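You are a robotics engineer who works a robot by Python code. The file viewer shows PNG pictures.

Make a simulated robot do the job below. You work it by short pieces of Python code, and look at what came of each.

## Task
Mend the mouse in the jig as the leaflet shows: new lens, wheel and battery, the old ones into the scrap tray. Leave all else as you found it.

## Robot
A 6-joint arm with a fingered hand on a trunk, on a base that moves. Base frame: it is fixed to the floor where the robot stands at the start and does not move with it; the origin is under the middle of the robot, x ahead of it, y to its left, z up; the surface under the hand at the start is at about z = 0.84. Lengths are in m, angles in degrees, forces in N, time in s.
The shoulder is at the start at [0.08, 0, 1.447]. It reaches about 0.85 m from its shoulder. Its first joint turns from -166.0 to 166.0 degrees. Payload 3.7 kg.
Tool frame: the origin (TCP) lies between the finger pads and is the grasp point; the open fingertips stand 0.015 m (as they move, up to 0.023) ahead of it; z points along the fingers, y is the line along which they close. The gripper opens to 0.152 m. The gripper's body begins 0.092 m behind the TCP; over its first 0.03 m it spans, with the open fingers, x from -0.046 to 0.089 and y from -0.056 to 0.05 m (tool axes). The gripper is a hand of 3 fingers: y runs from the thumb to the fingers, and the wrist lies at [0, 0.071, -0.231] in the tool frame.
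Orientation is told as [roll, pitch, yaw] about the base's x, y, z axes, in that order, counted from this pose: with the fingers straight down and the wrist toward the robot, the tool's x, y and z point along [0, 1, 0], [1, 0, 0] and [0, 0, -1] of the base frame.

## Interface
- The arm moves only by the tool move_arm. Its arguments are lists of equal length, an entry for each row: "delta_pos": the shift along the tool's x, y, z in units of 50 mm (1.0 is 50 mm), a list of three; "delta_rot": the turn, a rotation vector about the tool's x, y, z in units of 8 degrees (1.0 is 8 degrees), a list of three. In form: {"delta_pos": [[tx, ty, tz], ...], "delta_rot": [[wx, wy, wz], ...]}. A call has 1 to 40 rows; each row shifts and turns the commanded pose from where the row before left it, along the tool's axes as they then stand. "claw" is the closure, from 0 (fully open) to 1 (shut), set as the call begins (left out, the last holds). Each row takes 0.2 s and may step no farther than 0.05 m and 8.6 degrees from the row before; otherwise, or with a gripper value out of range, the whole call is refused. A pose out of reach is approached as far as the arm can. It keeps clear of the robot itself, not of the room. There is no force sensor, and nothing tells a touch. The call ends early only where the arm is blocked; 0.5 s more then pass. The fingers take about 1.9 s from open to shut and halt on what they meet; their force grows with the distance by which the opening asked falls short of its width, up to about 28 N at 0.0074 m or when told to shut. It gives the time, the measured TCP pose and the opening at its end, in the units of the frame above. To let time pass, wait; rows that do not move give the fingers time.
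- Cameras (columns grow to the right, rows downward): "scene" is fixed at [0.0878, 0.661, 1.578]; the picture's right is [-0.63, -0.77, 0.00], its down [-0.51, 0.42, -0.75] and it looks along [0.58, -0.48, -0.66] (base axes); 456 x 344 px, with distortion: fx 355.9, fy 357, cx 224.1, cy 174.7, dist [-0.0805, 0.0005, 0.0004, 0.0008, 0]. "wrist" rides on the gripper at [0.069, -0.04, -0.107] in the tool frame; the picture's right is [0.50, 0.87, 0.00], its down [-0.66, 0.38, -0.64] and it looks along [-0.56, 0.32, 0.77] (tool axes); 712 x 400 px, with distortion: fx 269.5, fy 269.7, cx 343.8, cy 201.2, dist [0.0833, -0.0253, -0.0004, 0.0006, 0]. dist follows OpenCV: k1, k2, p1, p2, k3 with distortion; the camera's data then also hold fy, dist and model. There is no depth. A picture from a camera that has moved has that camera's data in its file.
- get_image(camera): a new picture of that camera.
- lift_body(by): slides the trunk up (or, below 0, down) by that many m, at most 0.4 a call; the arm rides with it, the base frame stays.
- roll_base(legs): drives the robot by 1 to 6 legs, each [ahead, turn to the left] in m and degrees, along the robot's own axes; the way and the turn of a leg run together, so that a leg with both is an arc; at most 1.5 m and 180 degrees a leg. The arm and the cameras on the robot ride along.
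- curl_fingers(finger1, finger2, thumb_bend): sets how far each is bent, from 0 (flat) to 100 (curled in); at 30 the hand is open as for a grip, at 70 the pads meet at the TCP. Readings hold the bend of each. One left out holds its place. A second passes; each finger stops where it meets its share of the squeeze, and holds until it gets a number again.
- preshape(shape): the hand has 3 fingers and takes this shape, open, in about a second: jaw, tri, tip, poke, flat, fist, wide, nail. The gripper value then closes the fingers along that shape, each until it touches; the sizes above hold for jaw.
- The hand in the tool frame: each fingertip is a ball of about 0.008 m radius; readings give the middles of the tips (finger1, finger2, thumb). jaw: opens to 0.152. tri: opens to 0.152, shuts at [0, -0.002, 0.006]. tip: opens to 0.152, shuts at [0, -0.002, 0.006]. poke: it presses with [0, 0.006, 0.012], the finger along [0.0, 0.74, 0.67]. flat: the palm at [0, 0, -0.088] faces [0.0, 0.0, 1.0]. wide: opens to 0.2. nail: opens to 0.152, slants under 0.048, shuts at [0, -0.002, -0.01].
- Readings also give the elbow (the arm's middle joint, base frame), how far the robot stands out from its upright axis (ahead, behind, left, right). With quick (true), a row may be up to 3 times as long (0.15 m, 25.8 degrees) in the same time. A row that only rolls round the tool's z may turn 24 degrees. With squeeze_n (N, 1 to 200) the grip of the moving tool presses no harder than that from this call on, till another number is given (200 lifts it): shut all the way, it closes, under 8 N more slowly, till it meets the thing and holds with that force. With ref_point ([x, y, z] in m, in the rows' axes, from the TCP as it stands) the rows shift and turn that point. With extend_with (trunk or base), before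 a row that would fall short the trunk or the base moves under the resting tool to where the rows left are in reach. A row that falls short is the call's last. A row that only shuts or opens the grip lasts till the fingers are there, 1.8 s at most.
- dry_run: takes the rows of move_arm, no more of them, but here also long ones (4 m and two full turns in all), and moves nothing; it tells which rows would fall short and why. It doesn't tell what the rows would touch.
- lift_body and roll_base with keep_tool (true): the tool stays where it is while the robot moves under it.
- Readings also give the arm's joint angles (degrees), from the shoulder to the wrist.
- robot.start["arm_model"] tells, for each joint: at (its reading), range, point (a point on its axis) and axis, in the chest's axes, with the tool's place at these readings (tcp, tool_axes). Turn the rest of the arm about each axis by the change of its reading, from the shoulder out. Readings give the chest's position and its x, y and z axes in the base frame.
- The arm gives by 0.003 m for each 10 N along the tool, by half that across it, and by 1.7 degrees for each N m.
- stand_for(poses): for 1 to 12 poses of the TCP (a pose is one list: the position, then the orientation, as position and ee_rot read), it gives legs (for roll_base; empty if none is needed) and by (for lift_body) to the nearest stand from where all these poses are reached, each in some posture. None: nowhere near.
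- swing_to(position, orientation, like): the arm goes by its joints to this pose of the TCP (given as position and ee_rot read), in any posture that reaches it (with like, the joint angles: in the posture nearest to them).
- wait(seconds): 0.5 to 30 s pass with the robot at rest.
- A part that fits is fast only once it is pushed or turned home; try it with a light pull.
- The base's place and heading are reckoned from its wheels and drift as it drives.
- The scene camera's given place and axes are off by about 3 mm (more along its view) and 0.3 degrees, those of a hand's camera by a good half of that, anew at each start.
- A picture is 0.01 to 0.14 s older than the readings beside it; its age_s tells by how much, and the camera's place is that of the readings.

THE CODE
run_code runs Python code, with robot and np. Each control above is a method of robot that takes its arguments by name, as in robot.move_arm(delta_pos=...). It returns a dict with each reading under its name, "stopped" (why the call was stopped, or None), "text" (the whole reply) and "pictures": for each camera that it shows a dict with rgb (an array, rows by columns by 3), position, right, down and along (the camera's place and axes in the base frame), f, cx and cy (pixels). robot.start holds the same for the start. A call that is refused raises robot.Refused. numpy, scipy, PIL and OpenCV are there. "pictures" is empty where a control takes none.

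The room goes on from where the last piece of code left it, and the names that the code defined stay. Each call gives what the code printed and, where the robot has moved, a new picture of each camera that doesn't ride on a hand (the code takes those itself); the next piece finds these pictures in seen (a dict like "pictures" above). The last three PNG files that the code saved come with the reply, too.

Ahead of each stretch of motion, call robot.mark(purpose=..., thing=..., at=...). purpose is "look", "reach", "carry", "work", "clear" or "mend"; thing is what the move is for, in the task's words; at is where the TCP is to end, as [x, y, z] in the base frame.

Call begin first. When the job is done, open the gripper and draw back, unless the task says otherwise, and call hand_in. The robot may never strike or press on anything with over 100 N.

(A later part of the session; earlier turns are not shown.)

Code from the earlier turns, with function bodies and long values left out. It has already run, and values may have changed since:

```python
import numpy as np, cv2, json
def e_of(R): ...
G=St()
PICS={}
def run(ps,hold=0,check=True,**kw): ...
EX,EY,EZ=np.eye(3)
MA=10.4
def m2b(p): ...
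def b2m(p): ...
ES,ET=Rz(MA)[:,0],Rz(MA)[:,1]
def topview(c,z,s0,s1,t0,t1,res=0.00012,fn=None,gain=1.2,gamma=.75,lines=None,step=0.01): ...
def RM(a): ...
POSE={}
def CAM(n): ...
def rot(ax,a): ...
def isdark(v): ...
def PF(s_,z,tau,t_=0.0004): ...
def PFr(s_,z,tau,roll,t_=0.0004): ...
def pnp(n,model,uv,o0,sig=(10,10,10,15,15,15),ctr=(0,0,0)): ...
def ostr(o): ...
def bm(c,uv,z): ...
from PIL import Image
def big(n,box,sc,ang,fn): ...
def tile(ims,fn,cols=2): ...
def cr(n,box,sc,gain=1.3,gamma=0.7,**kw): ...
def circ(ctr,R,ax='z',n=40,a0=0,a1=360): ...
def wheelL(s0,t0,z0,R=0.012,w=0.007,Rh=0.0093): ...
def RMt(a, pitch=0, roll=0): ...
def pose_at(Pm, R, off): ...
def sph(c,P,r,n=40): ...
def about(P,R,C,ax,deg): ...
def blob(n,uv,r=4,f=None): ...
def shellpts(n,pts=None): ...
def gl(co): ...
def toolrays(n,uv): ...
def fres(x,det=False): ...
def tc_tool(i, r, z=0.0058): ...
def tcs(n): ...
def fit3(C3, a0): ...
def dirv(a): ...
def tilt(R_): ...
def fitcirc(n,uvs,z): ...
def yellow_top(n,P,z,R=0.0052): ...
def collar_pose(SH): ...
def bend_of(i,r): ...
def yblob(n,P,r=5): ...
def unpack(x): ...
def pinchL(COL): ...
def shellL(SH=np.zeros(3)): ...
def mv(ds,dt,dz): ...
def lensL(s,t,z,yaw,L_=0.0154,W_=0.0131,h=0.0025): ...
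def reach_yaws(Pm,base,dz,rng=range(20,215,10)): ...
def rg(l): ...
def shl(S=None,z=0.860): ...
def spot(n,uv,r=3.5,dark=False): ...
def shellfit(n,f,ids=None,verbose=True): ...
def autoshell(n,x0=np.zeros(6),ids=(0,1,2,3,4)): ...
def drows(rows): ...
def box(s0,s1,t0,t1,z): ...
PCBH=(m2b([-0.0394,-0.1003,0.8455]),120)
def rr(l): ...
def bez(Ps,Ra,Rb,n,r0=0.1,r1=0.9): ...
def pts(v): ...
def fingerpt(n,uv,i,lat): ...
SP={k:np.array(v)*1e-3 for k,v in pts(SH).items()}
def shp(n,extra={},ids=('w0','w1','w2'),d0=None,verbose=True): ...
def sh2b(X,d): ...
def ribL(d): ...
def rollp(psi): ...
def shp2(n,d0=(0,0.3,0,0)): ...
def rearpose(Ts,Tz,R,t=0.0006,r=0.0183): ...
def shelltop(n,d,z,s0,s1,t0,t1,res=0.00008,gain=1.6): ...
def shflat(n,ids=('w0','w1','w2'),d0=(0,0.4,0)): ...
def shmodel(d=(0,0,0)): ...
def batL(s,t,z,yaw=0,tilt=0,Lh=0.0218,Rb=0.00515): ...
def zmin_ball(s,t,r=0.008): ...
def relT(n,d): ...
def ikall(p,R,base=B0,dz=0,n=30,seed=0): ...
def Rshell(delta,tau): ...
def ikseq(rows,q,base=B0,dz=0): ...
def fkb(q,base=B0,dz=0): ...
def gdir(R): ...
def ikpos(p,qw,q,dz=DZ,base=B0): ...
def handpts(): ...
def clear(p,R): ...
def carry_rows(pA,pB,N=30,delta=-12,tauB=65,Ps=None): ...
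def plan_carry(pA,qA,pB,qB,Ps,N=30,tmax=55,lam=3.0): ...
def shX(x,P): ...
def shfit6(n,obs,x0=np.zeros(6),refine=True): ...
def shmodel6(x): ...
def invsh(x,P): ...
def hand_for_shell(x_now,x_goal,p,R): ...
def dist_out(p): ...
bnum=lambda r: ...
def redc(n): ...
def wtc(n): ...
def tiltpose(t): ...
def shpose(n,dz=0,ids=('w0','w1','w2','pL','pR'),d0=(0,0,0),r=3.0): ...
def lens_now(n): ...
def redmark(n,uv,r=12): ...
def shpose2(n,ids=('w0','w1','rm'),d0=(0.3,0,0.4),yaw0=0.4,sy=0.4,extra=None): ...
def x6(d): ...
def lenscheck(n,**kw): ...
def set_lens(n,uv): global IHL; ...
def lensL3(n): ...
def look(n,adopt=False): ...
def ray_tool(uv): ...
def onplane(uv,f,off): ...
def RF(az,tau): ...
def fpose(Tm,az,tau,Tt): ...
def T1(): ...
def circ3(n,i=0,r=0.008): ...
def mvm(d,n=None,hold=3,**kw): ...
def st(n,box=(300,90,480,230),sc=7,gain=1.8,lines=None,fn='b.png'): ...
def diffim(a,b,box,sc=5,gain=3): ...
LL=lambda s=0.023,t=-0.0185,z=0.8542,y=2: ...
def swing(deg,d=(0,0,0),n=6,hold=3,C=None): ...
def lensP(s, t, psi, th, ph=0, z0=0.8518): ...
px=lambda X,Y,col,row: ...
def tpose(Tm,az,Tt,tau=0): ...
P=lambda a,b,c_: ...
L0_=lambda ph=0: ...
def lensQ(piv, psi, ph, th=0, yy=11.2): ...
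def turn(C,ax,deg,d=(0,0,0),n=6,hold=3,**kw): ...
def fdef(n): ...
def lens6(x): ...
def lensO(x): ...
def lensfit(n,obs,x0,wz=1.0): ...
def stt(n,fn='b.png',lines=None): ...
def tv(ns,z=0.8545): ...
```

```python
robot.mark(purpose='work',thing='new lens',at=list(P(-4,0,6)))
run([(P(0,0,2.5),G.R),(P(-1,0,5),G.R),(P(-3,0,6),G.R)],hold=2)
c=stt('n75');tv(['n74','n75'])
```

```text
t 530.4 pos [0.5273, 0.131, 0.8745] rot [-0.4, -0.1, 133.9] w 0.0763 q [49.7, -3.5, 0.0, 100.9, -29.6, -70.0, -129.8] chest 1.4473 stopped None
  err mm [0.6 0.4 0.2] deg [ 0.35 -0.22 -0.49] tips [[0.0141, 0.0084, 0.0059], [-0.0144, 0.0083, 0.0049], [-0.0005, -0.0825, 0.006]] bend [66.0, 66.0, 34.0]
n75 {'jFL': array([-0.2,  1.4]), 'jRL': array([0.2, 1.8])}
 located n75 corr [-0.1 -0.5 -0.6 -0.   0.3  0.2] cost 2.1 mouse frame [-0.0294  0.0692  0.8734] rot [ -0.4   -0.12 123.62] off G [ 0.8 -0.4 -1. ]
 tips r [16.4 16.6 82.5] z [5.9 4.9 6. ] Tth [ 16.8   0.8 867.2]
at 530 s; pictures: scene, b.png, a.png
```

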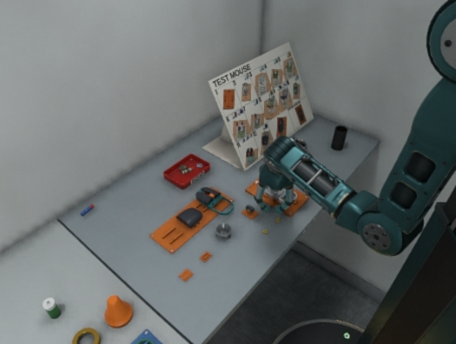

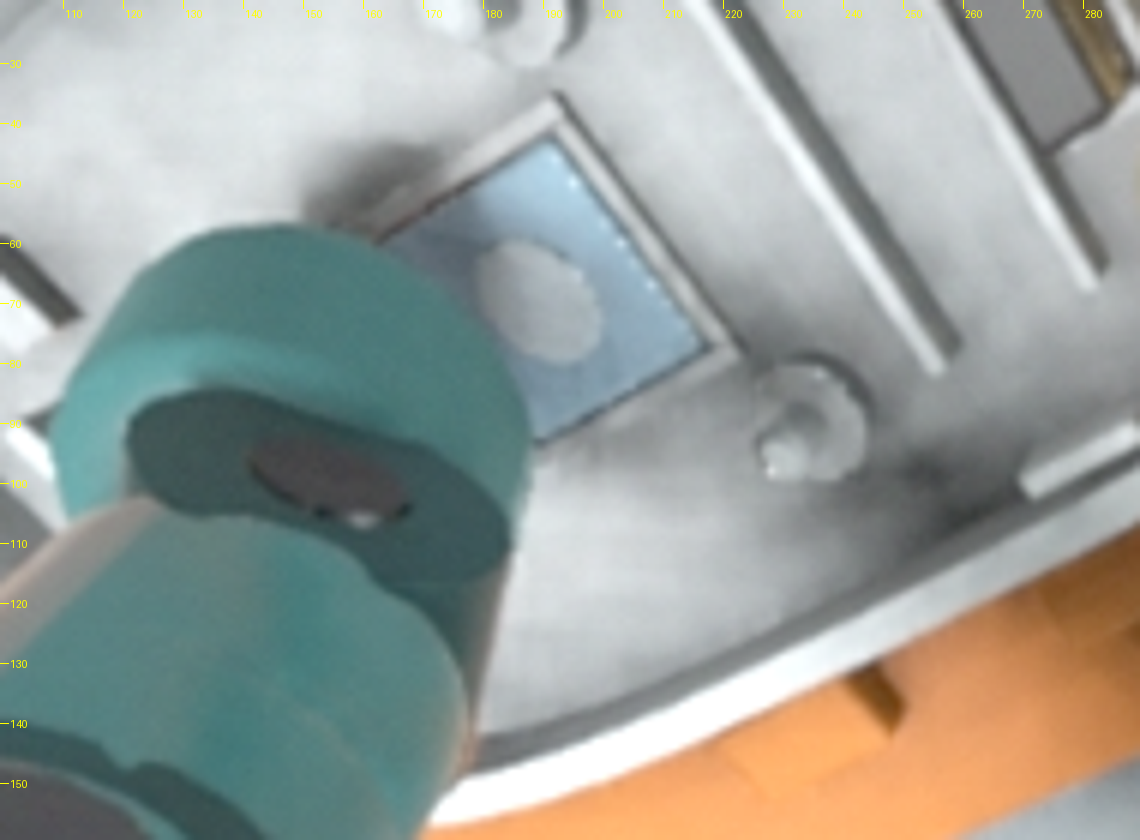

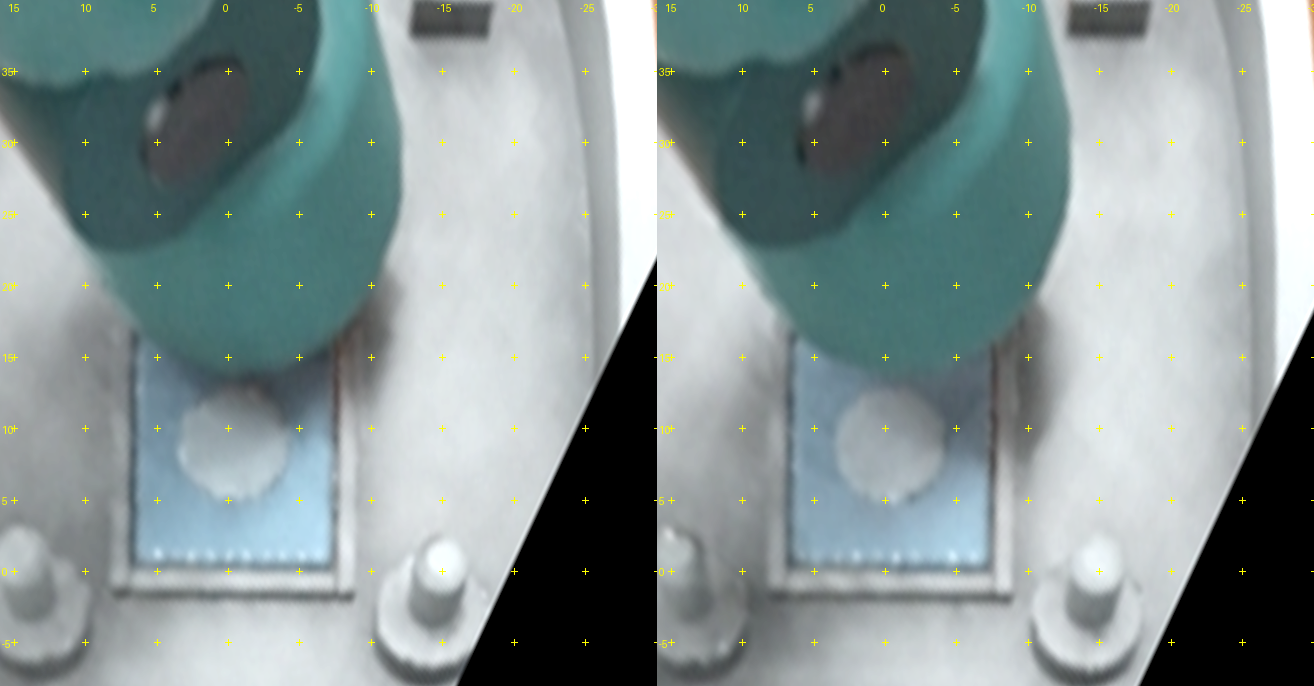

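```python
robot.mark(purpose='work',thing='new lens',at=list(P(-7,-0.8,-6.3)))
run([(P(-4,-0.5,-0.3),G.R),(P(-7,-0.8,-2),G.R),(P(-7,-0.8,-4.2),G.R),(P(-7,-0.8,-5.5),G.R),(P(-7,-0.8,-6.5),G.R)],hold=2)
c=stt('n76')
```

```text
t 532.3 pos [0.5207, 0.1283, 0.868] rot [-0.4, 0.0, 133.9] w 0.0787 q [50.0, -4.7, 0.0, 100.7, -29.7, -68.6, -129.4] chest 1.4473 stopped None
  err mm [ 0.8 -0.2  0.2] deg [ 0.28 -0.29 -0.49] tips [[0.0141, 0.0084, 0.0059], [-0.0144, 0.0083, 0.0049], [0.0003, -0.0849, 0.0054]] bend [66.0, 66.0, 34.0]
n76 {'jFL': array([-1.8,  0.1]), 'jRL': array([ 0.5, -1. ])}
 located n76 corr [ 0.1  0.7 -0.8  0.1  0.6  0.8] cost 3.8 mouse frame [-0.036   0.0686  0.8667] rot [ -0.39  -0.03 123.62] off G [ 1.1 -0.1 -1.2]
 tips r [16.4 16.6 84.9] z [5.9 4.9 5.4] Tth [ 10.8  -2.2 861.2]
at 532 s; pictures: scene, b.png
```

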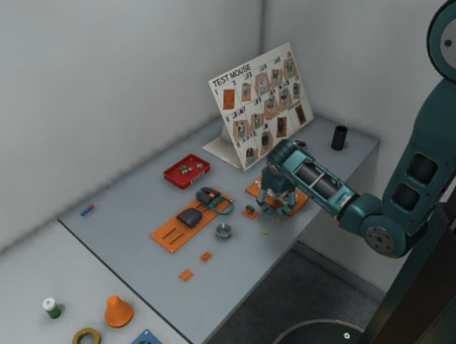

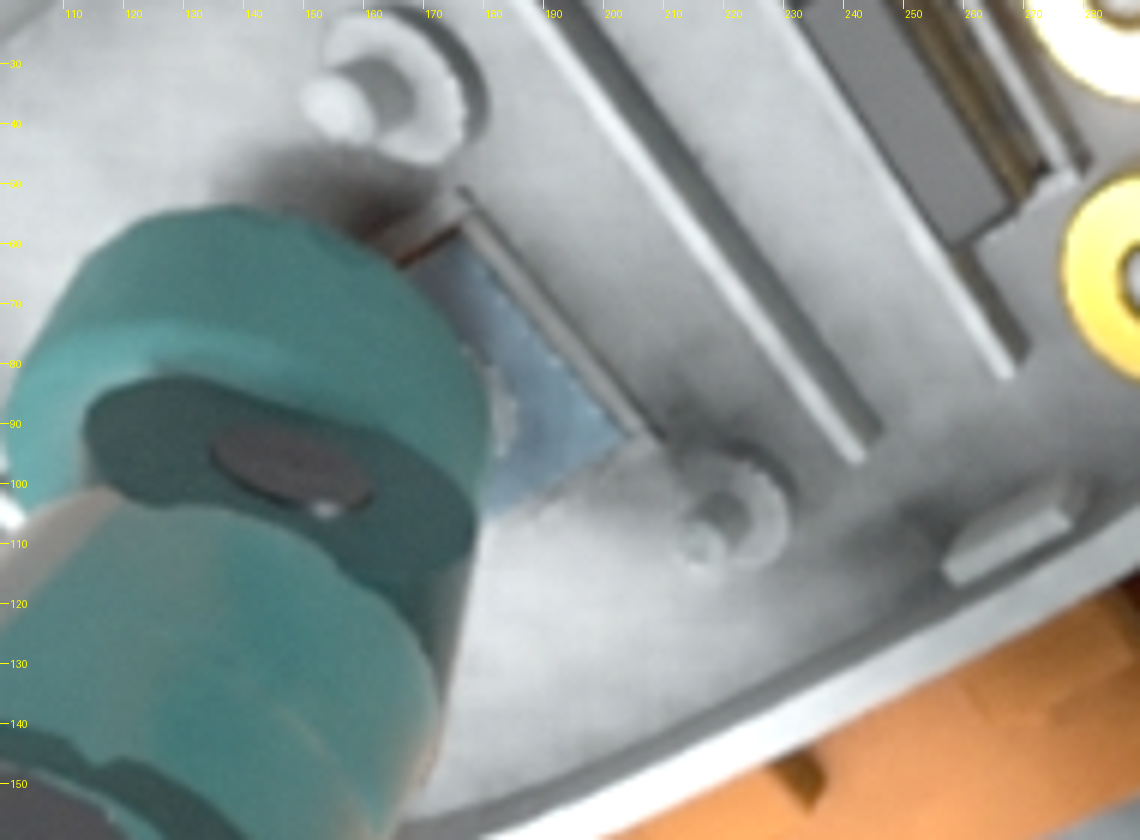

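```python
print(PCBH)
robot.mark(purpose='clear',thing='new lens',at=list(P(0,0,20)))
run([(P(0,0,3),G.R),(P(0,0,10),G.R),(P(0,-2,20),G.R)])
tgt=m2b((-0.012,-0.018,0.897))
robot.mark(purpose='reach',thing='circuit board',at=list(PCBH[0]))
ps=bez([G.p,G.p+0.012*EZ-0.015*ET,tgt+0.02*ET+0.002*EZ,tgt],G.R,RM(120),7)
run(ps,hold=2,claw=0.85)
c=look('n77')
Image.fromarray(PICS['n77']['rgb']).resize((1424,800),Image.BICUBIC).save('b.png')
tile([np.array(topview(CAM('n77'),0.8542,-0.06,0.06,-0.035,0.035,res=0.00012,gain=1.4,step=0.01))],'a.png',1)
```

```text
(array([ 0.5482, -0.0384,  0.8455]), 120)
t 533.7 pos [0.5207, 0.1275, 0.8886] rot [-0.4, -0.1, 133.9] w 0.0758 q [50.4, -4.6, 0.0, 105.1, -28.8, -72.4, -132.1] chest 1.4473 stopped None
  err mm [0.4 1.  0.8] deg [ 0.35 -0.22 -0.49] tips [[0.0141, 0.0084, 0.0059], [-0.0144, 0.0083, 0.0049], [0.0004, -0.0826, 0.0061]] bend [66.0, 66.0, 35.0]
t 535.9 pos [0.5624, 0.0482, 0.8956] rot [-0.6, 0.1, 130.4] w 0.0222 q [63.9, 4.3, 0.0, 96.8, -23.5, -68.5, -141.5] chest 1.4473 stopped None
  err mm [ 2.1  0.7 -1.4] deg [ 0.31 -0.52  0.01] tips [[0.0156, 0.0088, -0.01], [-0.0167, 0.0102, -0.0101], [-0.0003, -0.0203, -0.0091]] bend [71.0, 70.0, 56.0]
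n77 {'jFL': array([-0.3, -0.4]), 'jRR': array([-0.7, -1.6])}
 located n77 corr [-0.1  0.6  0.2  0.1  0.3 -0.9] cost 1.6 mouse frame [-0.0099 -0.0171  0.8955] rot [ -0.65  -0.03 119.99] off G [ 1.9  1.3 -1.5]
at 536 s; pictures: scene, b.png, a.png
```

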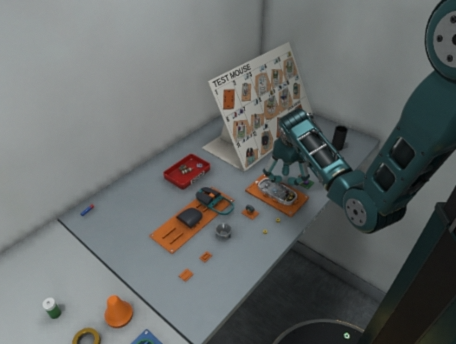

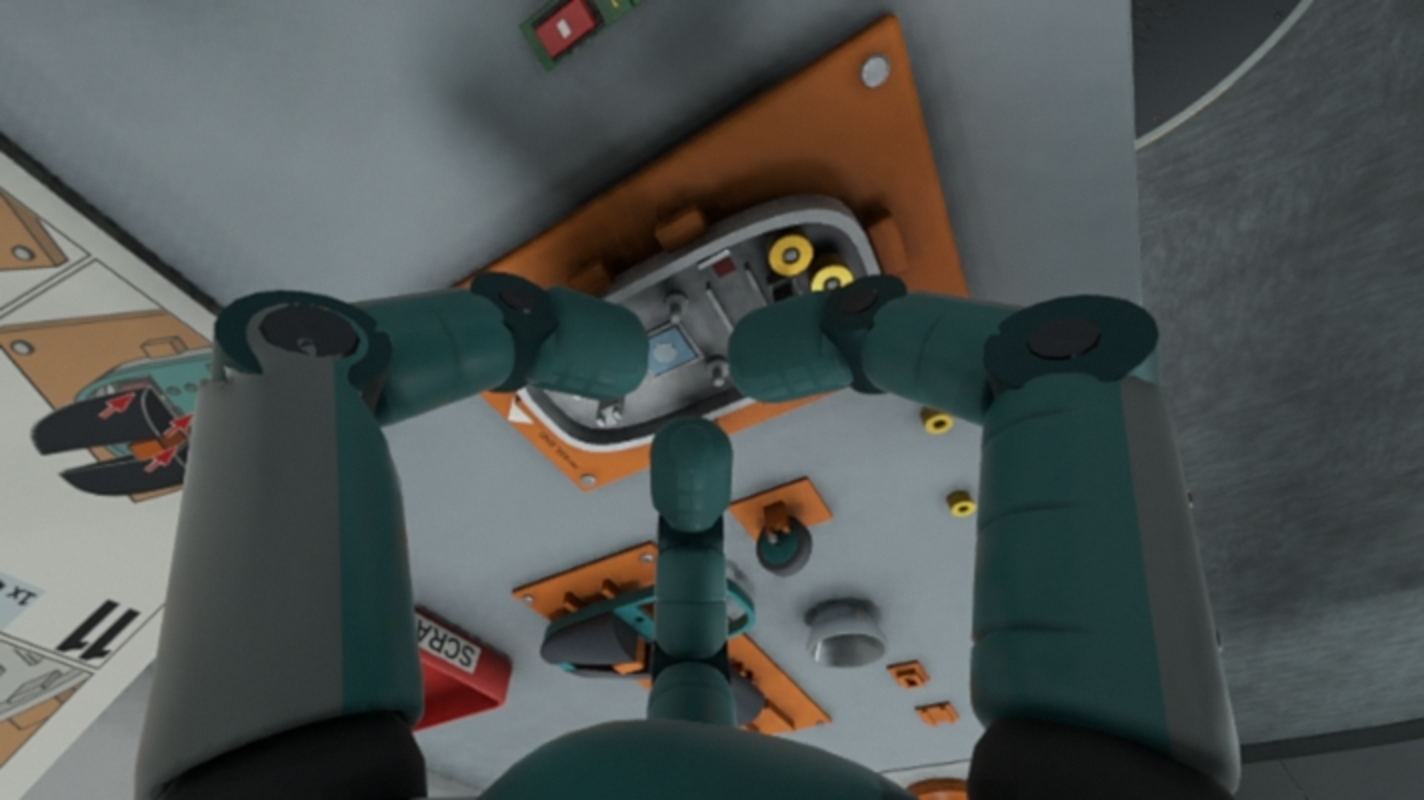

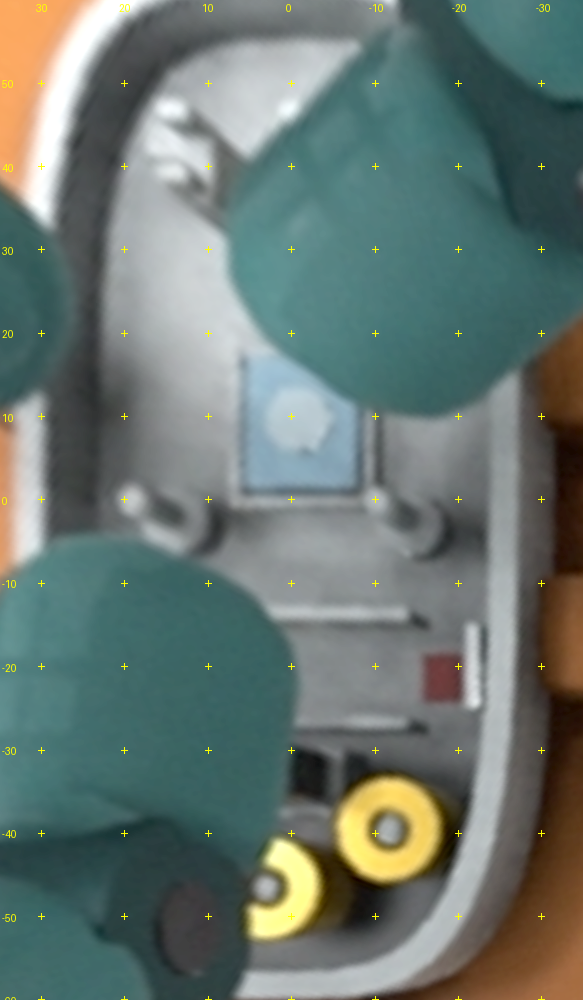

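```python
tile([cr('n77',(300,140,380,210),10,gain=1.5)],'a.png',1)
print([k for k in PICS if k.startswith('R')])
for n in [k for k in PICS if k.startswith('R')]:
    if n in POSE: print(n,b2m(POSE[n][0]),(e_of(POSE[n][1])-[0,0,MA]).round(2),PICS[n]['tips'].round(4).tolist())
tile([cr(n,(230,80,480,280),3,gain=1.5) for n in ['R2','R4','R6'] if n in PICS]+[cr(n,(230,80,480,280),3,gain=1.5) for n in ['R1'] if n in PICS],'b.png',2)
```

```text
['R0', 'R1', 'R2', 'R3', 'R4', 'R5', 'R6', 'R7']
R0 [0.0109 0.0007 0.8765] [  0.07   0.07 119.47] [[0.0202, 0.0125, -0.0102], [-0.0206, 0.0117, -0.0099], [0.0003, -0.023, -0.0092]]
R1 [ 0.0115 -0.0008  0.8615] [  0.01   0.04 120.01] [[0.0173, 0.0104, -0.0097], [-0.0176, 0.0099, -0.0105], [-0.0004, -0.0204, -0.0098]]
R2 [0.0111 0.     0.8604] [ -0.05   0.08 120.01] [[0.0122, 0.0062, -0.0101], [-0.012, 0.0071, -0.0105], [-0.0008, -0.0136, -0.0097]]
R3 [ 0.0111 -0.0001  0.8636] [ -0.05   0.12 120.  ] [[0.0118, 0.0067, -0.0091], [-0.012, 0.0071, -0.0105], [-0.0008, -0.0136, -0.0097]]
R4 [ 0.0104 -0.0004  0.8857] [ -0.06   0.08 120.06] [[0.0125, 0.0068, -0.0103], [-0.012, 0.0071, -0.0105], [-0.0008, -0.0136, -0.0097]]
R5 [-0.0385 -0.1002  0.8519] [ -0.09   0.04 120.06] [[0.0125, 0.0068, -0.0103], [-0.012, 0.0071, -0.0105], [-0.0008, -0.0136, -0.0097]]
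R6 [-0.0396 -0.1002  0.8459] [ -0.01   0.02 119.97] [[0.0125, 0.0068, -0.0103], [-0.012, 0.0071, -0.0105], [-0.0008, -0.0136, -0.0097]]
R7 [-0.0392 -0.1003  0.8462] [ -0.03   0.05 119.97] [[0.0208, 0.0116, -0.0093], [-0.0222, 0.0128, -0.0099], [0.0005, -0.0247, -0.01]]
at 536 s; pictures: a.png, b.png
```

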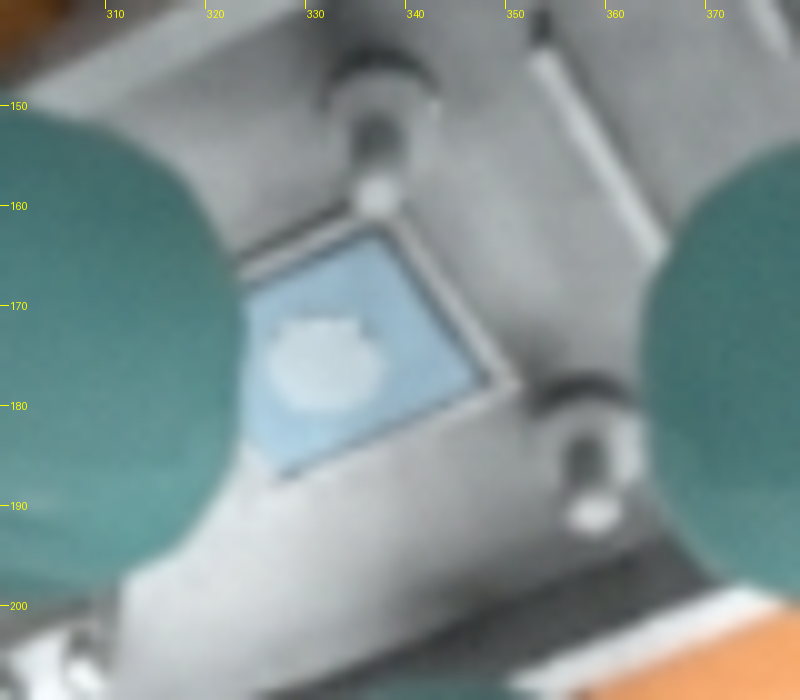

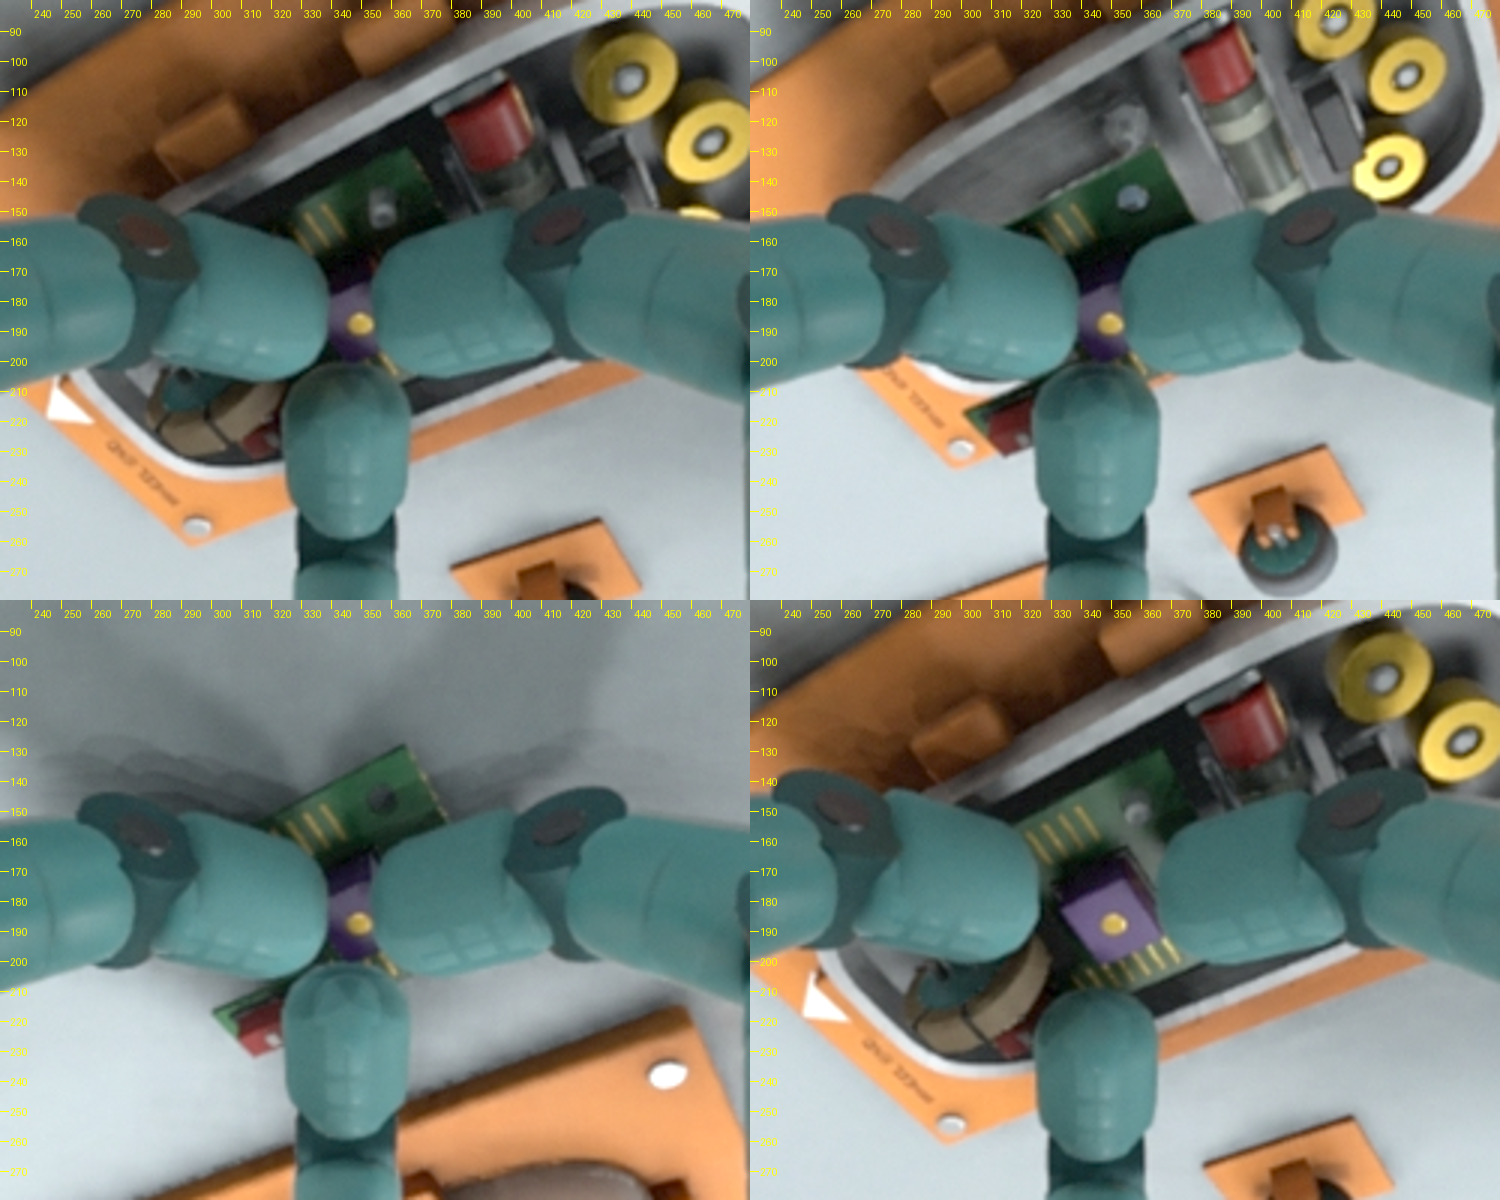

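```python
tgt=PCBH[0]+0.016*EZ
ps=bez([G.p,G.p-0.04*ET-0.012*ES,tgt+0.025*EZ,tgt],G.R,RM(120),7)
run(ps,hold=2,claw=0.84)
c=look('n78')
def tvp(n,z,s0,t0,ds=(-0.025,0.045),dt=(-0.03,0.03),res=0.0001):
    return np.array(topview(CAM(n),z,s0+ds[0],s0+ds[1],t0+dt[0],t0+dt[1],res=res,gain=1.5,step=0.005))
tile([tvp(n,0.8421,-0.0394,-0.1003) for n in ['R7','n78']],'a.png',2)
tile([cr(n,(230,80,480,280),3,gain=1.5) for n in ['R7','n78']],'b.png',2)
```

```text
t 537.8 pos [0.5478, -0.0385, 0.8602] rot [-0.6, 0.0, 130.4] w 0.024 q [78.9, 7.4, 0.0, 85.0, -15.7, -55.3, -154.0] chest 1.4473 stopped None
  err mm [-0.4 -0.1 -1.3] deg [ 0.39 -0.46  0.01] tips [[0.0181, 0.0099, -0.0101], [-0.0176, 0.0099, -0.0102], [-0.0003, -0.0203, -0.0091]] bend [70.0, 70.0, 56.0]
n78 {'jRR': array([-0.3, -1.2])}
 located n78 corr [ 0.   0.4  0.5  0.3  0.2 -0.2] cost 1.3 mouse frame [-0.0402 -0.1     0.8595] rot [ -0.65  -0.08 120.03] off G [-0.8  0.2 -2. ]
at 538 s; pictures: scene, a.png, b.png
```

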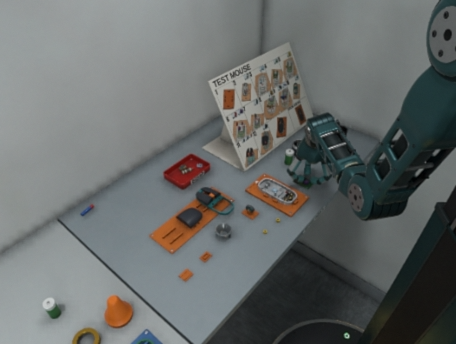

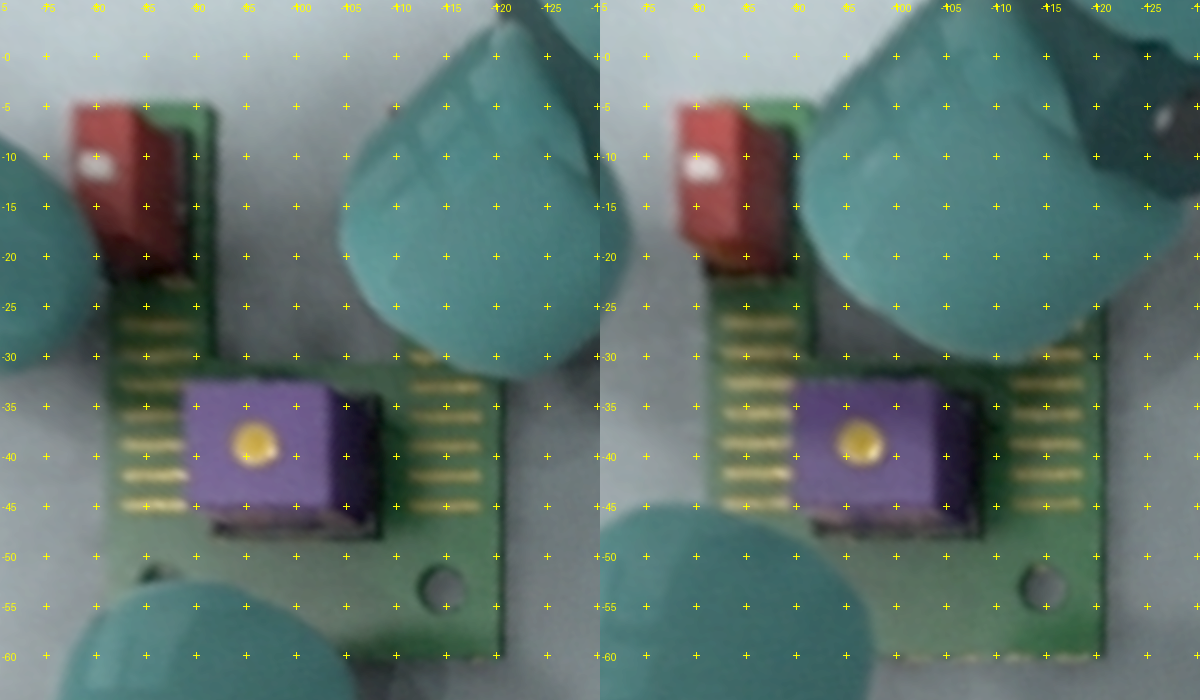

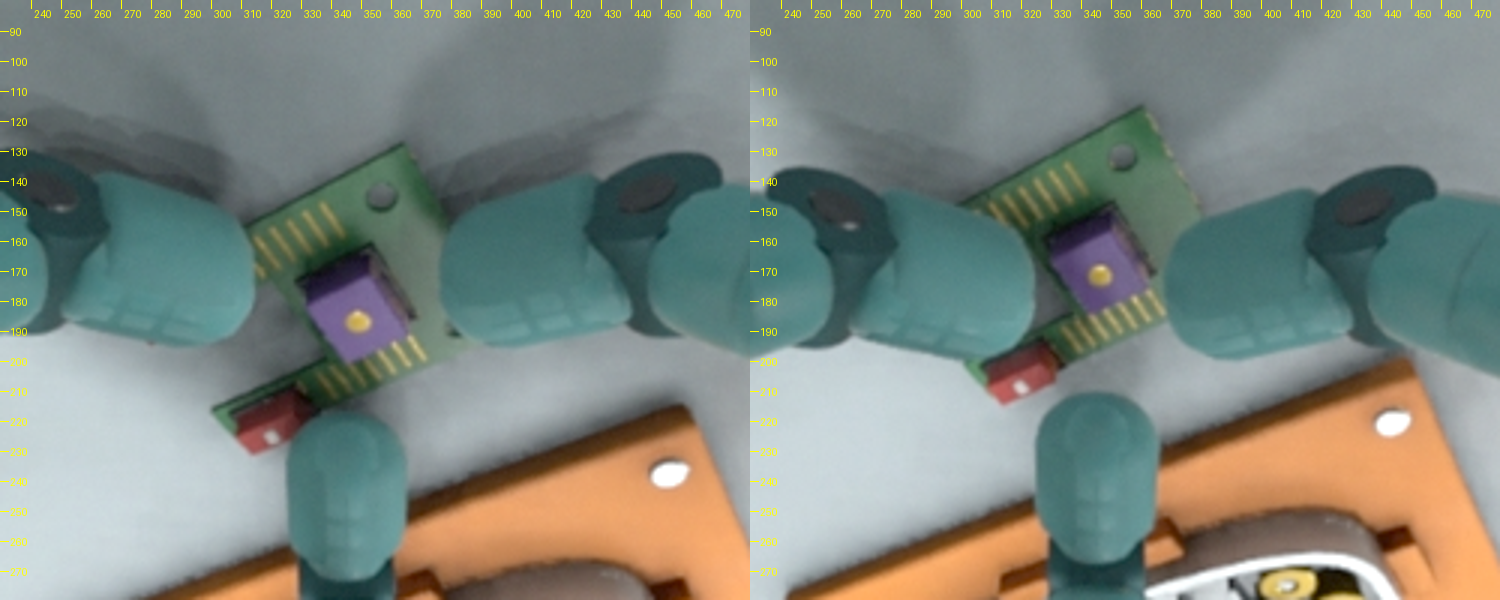

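```python
tgt=m2b((-0.0392,-0.1003,0.8472))
run([(G.p+(tgt-G.p)*k,RM(120)) for k in (0.45,0.8,1.0)],hold=3)
c=look('n79')
tile([cr(n,(230,80,480,280),3,gain=1.5) for n in ['R7','n79']],'b.png',2)
```

```text
t 539.1 pos [0.5495, -0.0377, 0.8454] rot [-0.6, 0.0, 130.4] w 0.024 q [78.6, 7.7, 0.0, 81.6, -16.6, -52.4, -152.6] chest 1.4473 stopped None
  err mm [ 1.2  0.6 -1.8] deg [ 0.39 -0.46  0.01] tips [[0.0181, 0.0099, -0.0101], [-0.0176, 0.0099, -0.0102], [-0.0003, -0.0203, -0.0091]] bend [70.0, 70.0, 56.0]
n79 {'jRR': array([-1. , -2.3])}
 located n79 corr [-0.1  0.6  1.   0.3  0.3 -0.2] cost 3.8 mouse frame [-0.0389 -0.0988  0.8459] rot [ -0.71  -0.05 120.02] off G [ 0.   1.5 -1.3]
at 539 s; pictures: scene, b.png
```

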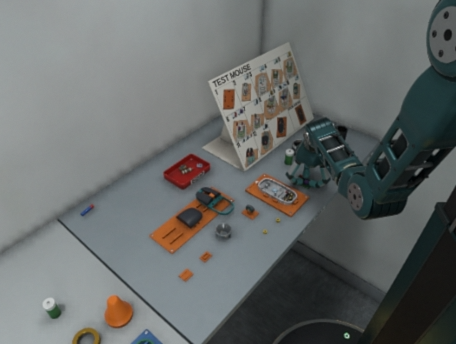

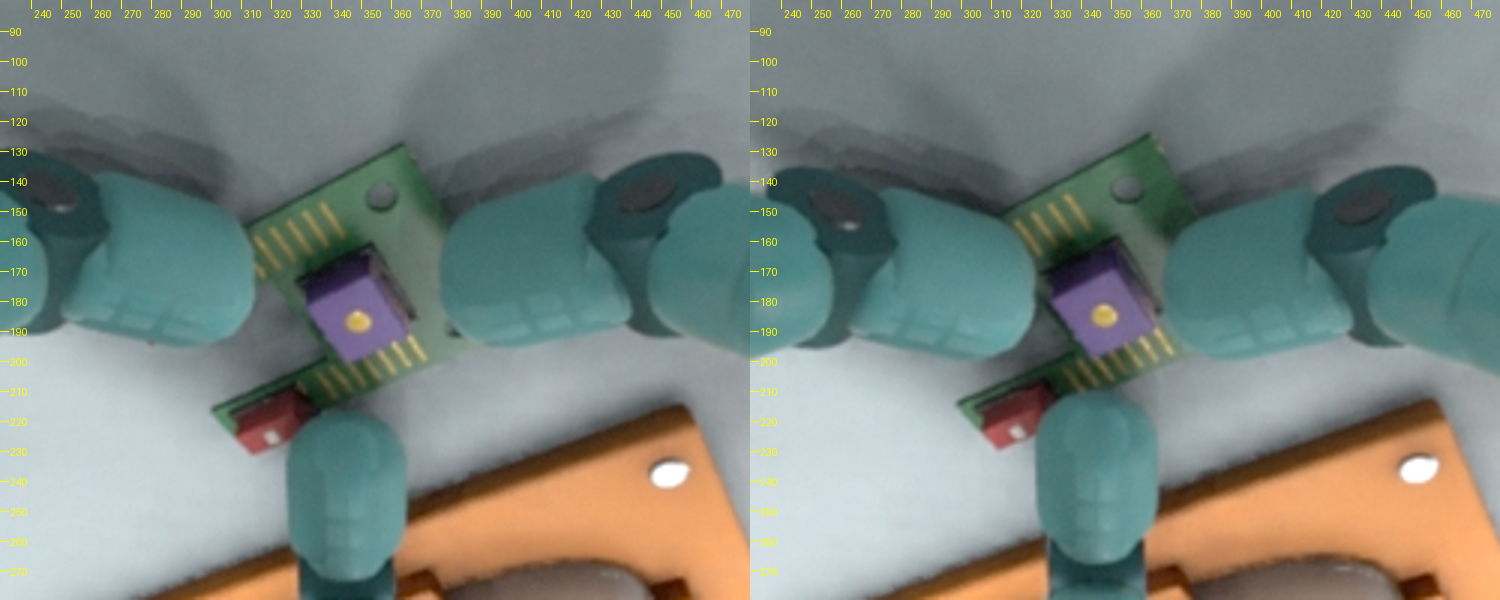

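```python
run([(P(-0.4,-1.3,0),rot(ES,0.5)@RM(120))],hold=1)
run([],hold=4,claw=1.0,squeeze_n=5)
c=look('n80')
tile([cr(n,(230,80,480,280),3,gain=1.5) for n in ['R6','n80']],'b.png',2)
```

```text
t 539.6 pos [0.548, -0.0391, 0.8451] rot [-0.5, -0.5, 130.4] w 0.024 q [79.0, 8.2, 0.0, 81.1, -16.1, -52.7, -153.3] chest 1.4473 stopped None
  err mm [-0.2  0.6 -2.1] deg [ 0.21 -0.15  0.01] tips [[0.0181, 0.0099, -0.0101], [-0.0176, 0.0099, -0.0102], [-0.0003, -0.0203, -0.0091]] bend [70.0, 70.0, 56.0]
t 541.4 pos [0.548, -0.0389, 0.8452] rot [-0.5, -0.6, 130.4] w 0.0093 q [79.0, 8.2, 0.0, 81.1, -16.1, -52.7, -153.3] chest 1.4473 stopped None
  err mm [-0.2  0.8 -2. ] deg [ 0.29 -0.08  0.01] tips [[0.0119, 0.0073, -0.0096], [-0.012, 0.0071, -0.009], [0.0, -0.0129, -0.01]] bend [73.0, 72.0, 60.0]
n80 {'jRR': array([-0.4, -0.8])}
 located n80 corr [-0.1  0.2  0.3  0.2  0.1 -0.1] cost 0.5 mouse frame [-0.0398 -0.1008  0.8458] rot [ -0.53  -0.63 120.08] off G [-0.4  0.8 -1.4]
at 541 s; pictures: scene, b.png
```

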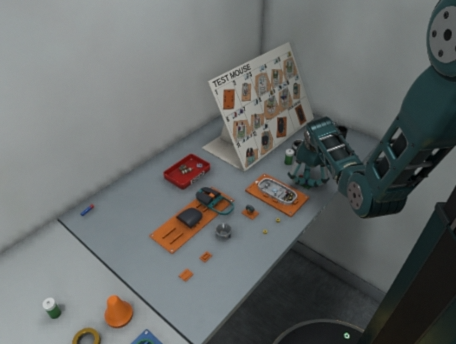

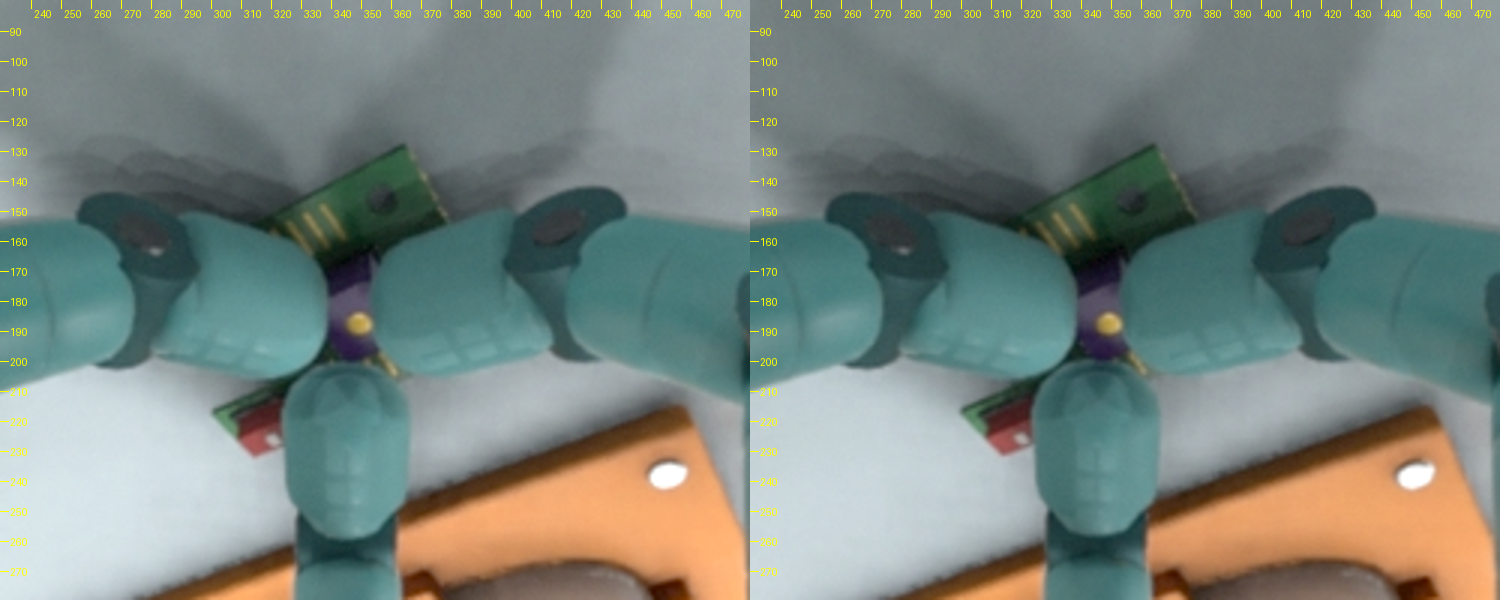

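```python
tgt=m2b((0.0108,-0.0003,0.8745))
robot.mark(purpose='carry',thing='circuit board',at=list(m2b((0.0111,0,0.8604))))
ps=[(P(0,0,4),G.R),(P(0,0,12),G.R)]
p1=P(0,0,12)
ps+=bez([p1,p1+0.036*EZ,tgt+0.03*EZ-0.03*ET-0.012*ES,tgt+0.022*EZ,tgt],G.R,RM(120),11)
run(ps,hold=3)
c=look('n81')
tile([cr(n,(230,80,480,280),3,gain=1.5) for n in ['R4','n81']],'b.png',2)
print(shpose2('n81'))
```

```text
t 544.7 pos [0.5811, 0.0712, 0.8748] rot [-0.5, -0.1, 130.4] w 0.0092 q [59.6, 6.4, 0.0, 89.4, -26.9, -65.6, -134.8] chest 1.4473 stopped None
  err mm [1.6 2.2 0.3] deg [ 0.4  -0.32  0.01] tips [[0.0119, 0.0073, -0.0096], [-0.012, 0.0071, -0.009], [0.0, -0.0129, -0.01]] bend [73.0, 72.0, 60.0]
n81 {'jFR': array([-0.9,  1.2]), 'jFL': array([-0.7,  1.2])}
 located n81 corr [-0.5 -0.3 -0.5 -0.4  0.4  0.2] cost 2.2 mouse frame [0.0111 0.001  0.8737] rot [ -0.56  -0.1  120.  ] off G [ 0.1  1.3 -0.8]
n81 shell [0.58 0.1  0.19] res [[-0.4, 0.2], [0.1, -0.2], [0.3, -0.0]]
[0.5808 0.1038 0.1941]
at 545 s; pictures: scene, b.png
```

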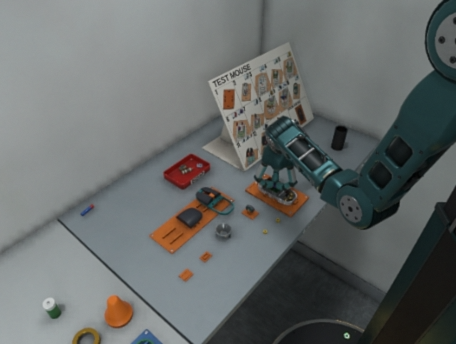

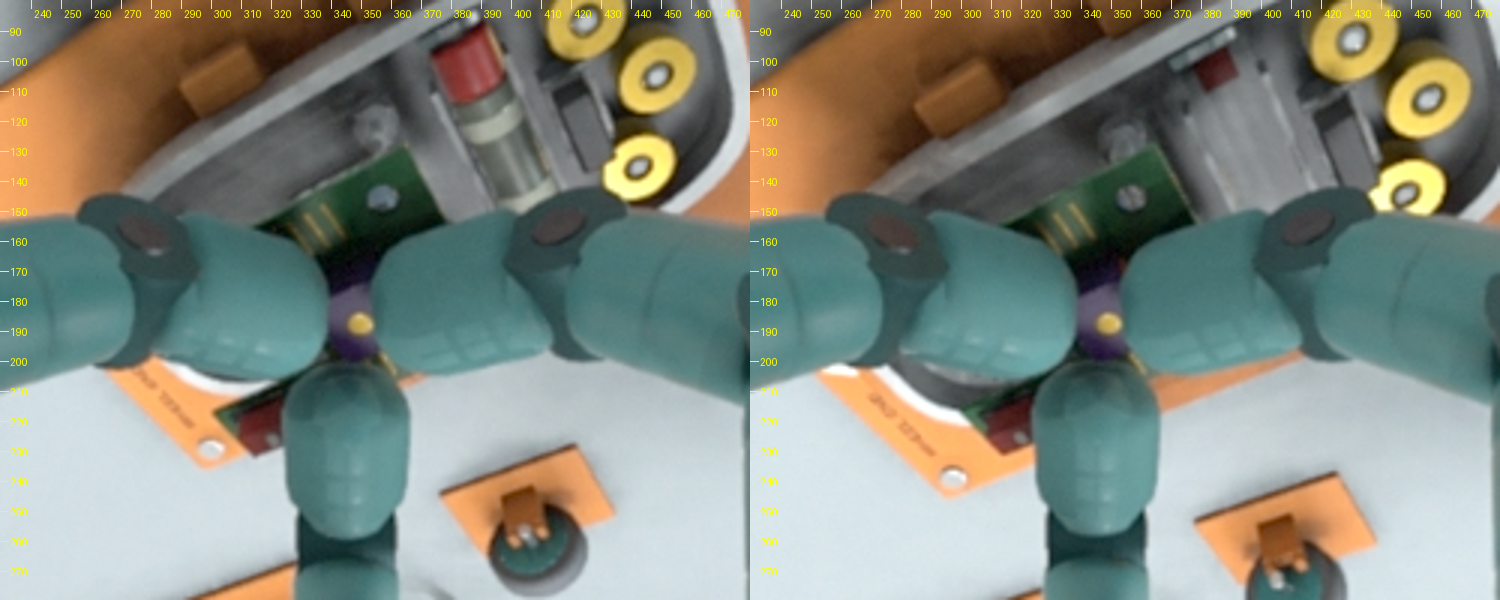

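```python
for n in ['R1','R2','R3','R4','n81']:
    try:
        x=shpose2(n);print(n,x,(b2m(POSE[n][0])*1e3).round(2),'rel',(b2m(POSE[n][0])[:2]*1e3-x[:2]).round(2))
    except Exception as e: print(n,e)
tile([cr(n,(330,105,390,165),10,gain=2.2) for n in ['R2','R3','R4','n81']],'b.png',2)
```

```text
R1 shell [-0.17  0.75  0.68] res [[-0.0, 0.7], [0.9, 0.0], [-1.4, -3.2]]
R1 [-0.1708  0.7531  0.6834] [ 11.53  -0.84 861.54] rel [11.7  -1.59]
R2 shell [-0.    0.84  0.67] res [[-0.0, 0.8], [1.2, 0.0], [-0.9, -3.2]]
R2 [-0.004   0.8416  0.6664] [ 11.13   0.01 860.42] rel [11.14 -0.83]
R3 shell [-0.53  0.51  0.8 ] res [[-0.0, 0.4], [0.7, 0.1], [-1.1, -3.2]]
R3 [-0.5276  0.5148  0.796 ] [ 11.06  -0.15 863.58] rel [11.58 -0.66]
R4 shell [-0.34  0.7   0.83] res [[0.0, 0.5], [0.4, 0.1], [-2.3, -3.0]]
R4 [-0.3407  0.6968  0.8346] [ 10.37  -0.42 885.7 ] rel [10.71 -1.12]
n81 shell [0.58 0.1  0.19] res [[-0.4, 0.2], [0.1, -0.2], [0.3, -0.0]]
n81 [0.5808 0.1038 0.1941] [ 11.12   0.97 873.72] rel [10.54  0.86]
at 545 s; pictures: b.png
```

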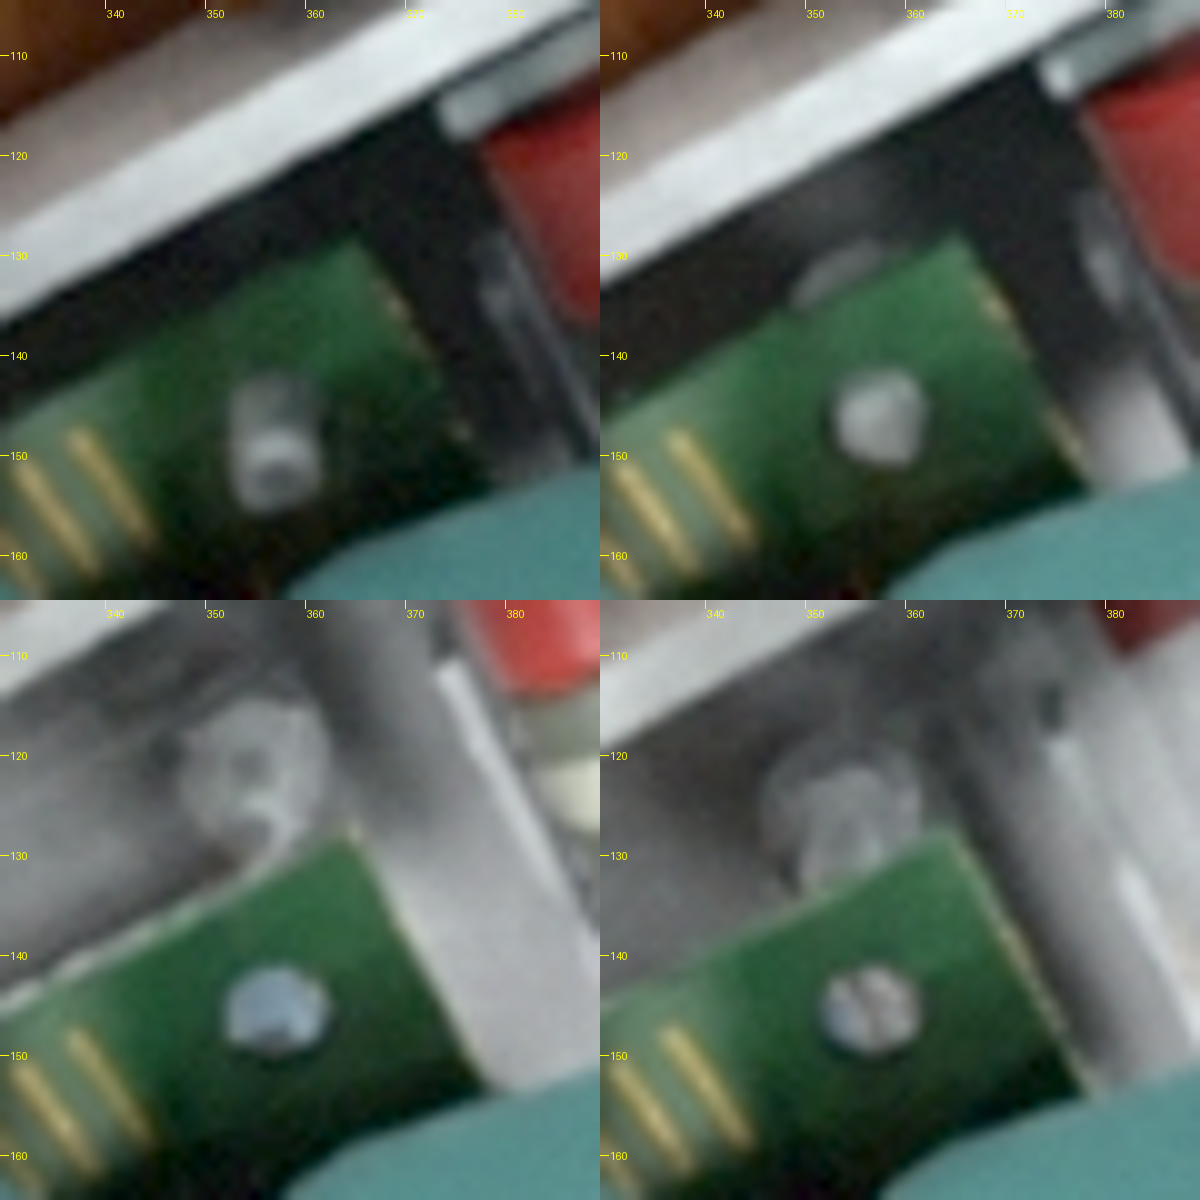

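```python
for n in ['R2','R3','R4','n81']:
    x=shpose2(n,ids=('w0','w1'));print('  rel',(b2m(POSE[n][0])[:2]*1e3-x[:2]).round(2))
for n,h,s_ in [('R4',(357.1,145.2),(354.9,120.6)),('n81',(356.6,145.4),(353.6,125.5))]:
    z=b2m(POSE[n][0])[2]-0.0036
    print(n,'hole',(bm(CAM(n),[h],z)*1e3).round(2),'shoulder',(bm(CAM(n),[s_],0.8557)*1e3).round(2), 'TCP',(b2m(POSE[n][0])*1e3).round(2))
print(SP)
```

```text
R2 shell [ 0.25 -0.08 -0.18] res [[-0.4, 0.1], [0.4, -0.1]]
  rel [10.88  0.09]
R3 shell [-0.36 -0.08  0.23] res [[-0.2, -0.0], [0.2, 0.0]]
  rel [11.42 -0.07]
R4 shell [-0.22  0.12  0.3 ] res [[-0.1, 0.1], [0.1, -0.1]]
  rel [10.59 -0.54]
n81 shell [0.53 0.06 0.08] res [[-0.2, 0.1], [0.2, -0.1]]
  rel [10.6   0.91]
R4 hole [[ -4.02 -14.85 882.1 ]] shoulder [[ -3.72 -14.86 855.7 ]] TCP [ 10.37  -0.42 885.7 ]
n81 hole [[ -3.06 -13.54 870.12]] shoulder [[ -3.42 -16.36 855.7 ]] TCP [ 11.12   0.97 873.72]
{'w0': array([-0.0399, -0.014 ,  0.8592]), 'w1': array([-0.0469,  0.    ,  0.8592]), 'w2': array([-0.0399,  0.014 ,  0.8592]), 'FR': array([-0.0146, -0.0147,  0.8571]), 'FL': array([-0.0146,  0.0147,  0.8571]), 'RR': array([-0.0274, -0.0147,  0.8571]), 'RL': array([-0.0274,  0.0147,  0.8571]), 'pR': array([-0.0029, -0.0141,  0.8622]), 'pL': array([-0.0029,  0.0141,  0.8622]), 'hR': array([-0.0029, -0.0141,  0.8557]), 'hL': array([-0.0029,  0.0141,  0.8557]), 'bL': array([-0.0029,  0.0141,  0.8518]), 'lRR': array([ 0.0008, -0.0068,  0.8542]), 'qRR': array([-0.0007, -0.0084,  0.8534]), 'bRR': array([-0.0007, -0.0084,  0.8518]), 'lFR': array([ 0.0167, -0.0068,  0.8542]), 'qFR': array([ 0.0185, -0.0084,  0.8534]), 'bFR': array([ 0.0185, -0.0084,  0.8518]), 'lFL': array([0.0167, 0.0068, 0.8542]), 'qFL': array([0.0185, 0.0084, 0.8534]), 'bFL': array([0.0185, 0.0084, 0.8518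]), 'lRL': array([0.0008, 0.0068, 0.8542]), 'qRL': array([-0.0007,  0.0084,  0.8534]), 'bRL': array([-0.0007,  0.0084,  0.8518]), 'lc': array([0.0087, 0.    , 0.8545]), 'rm': array([-0.0211, -0.0176,  0.8518])}
at 545 s; pictures: none, as the robot has not moved
```

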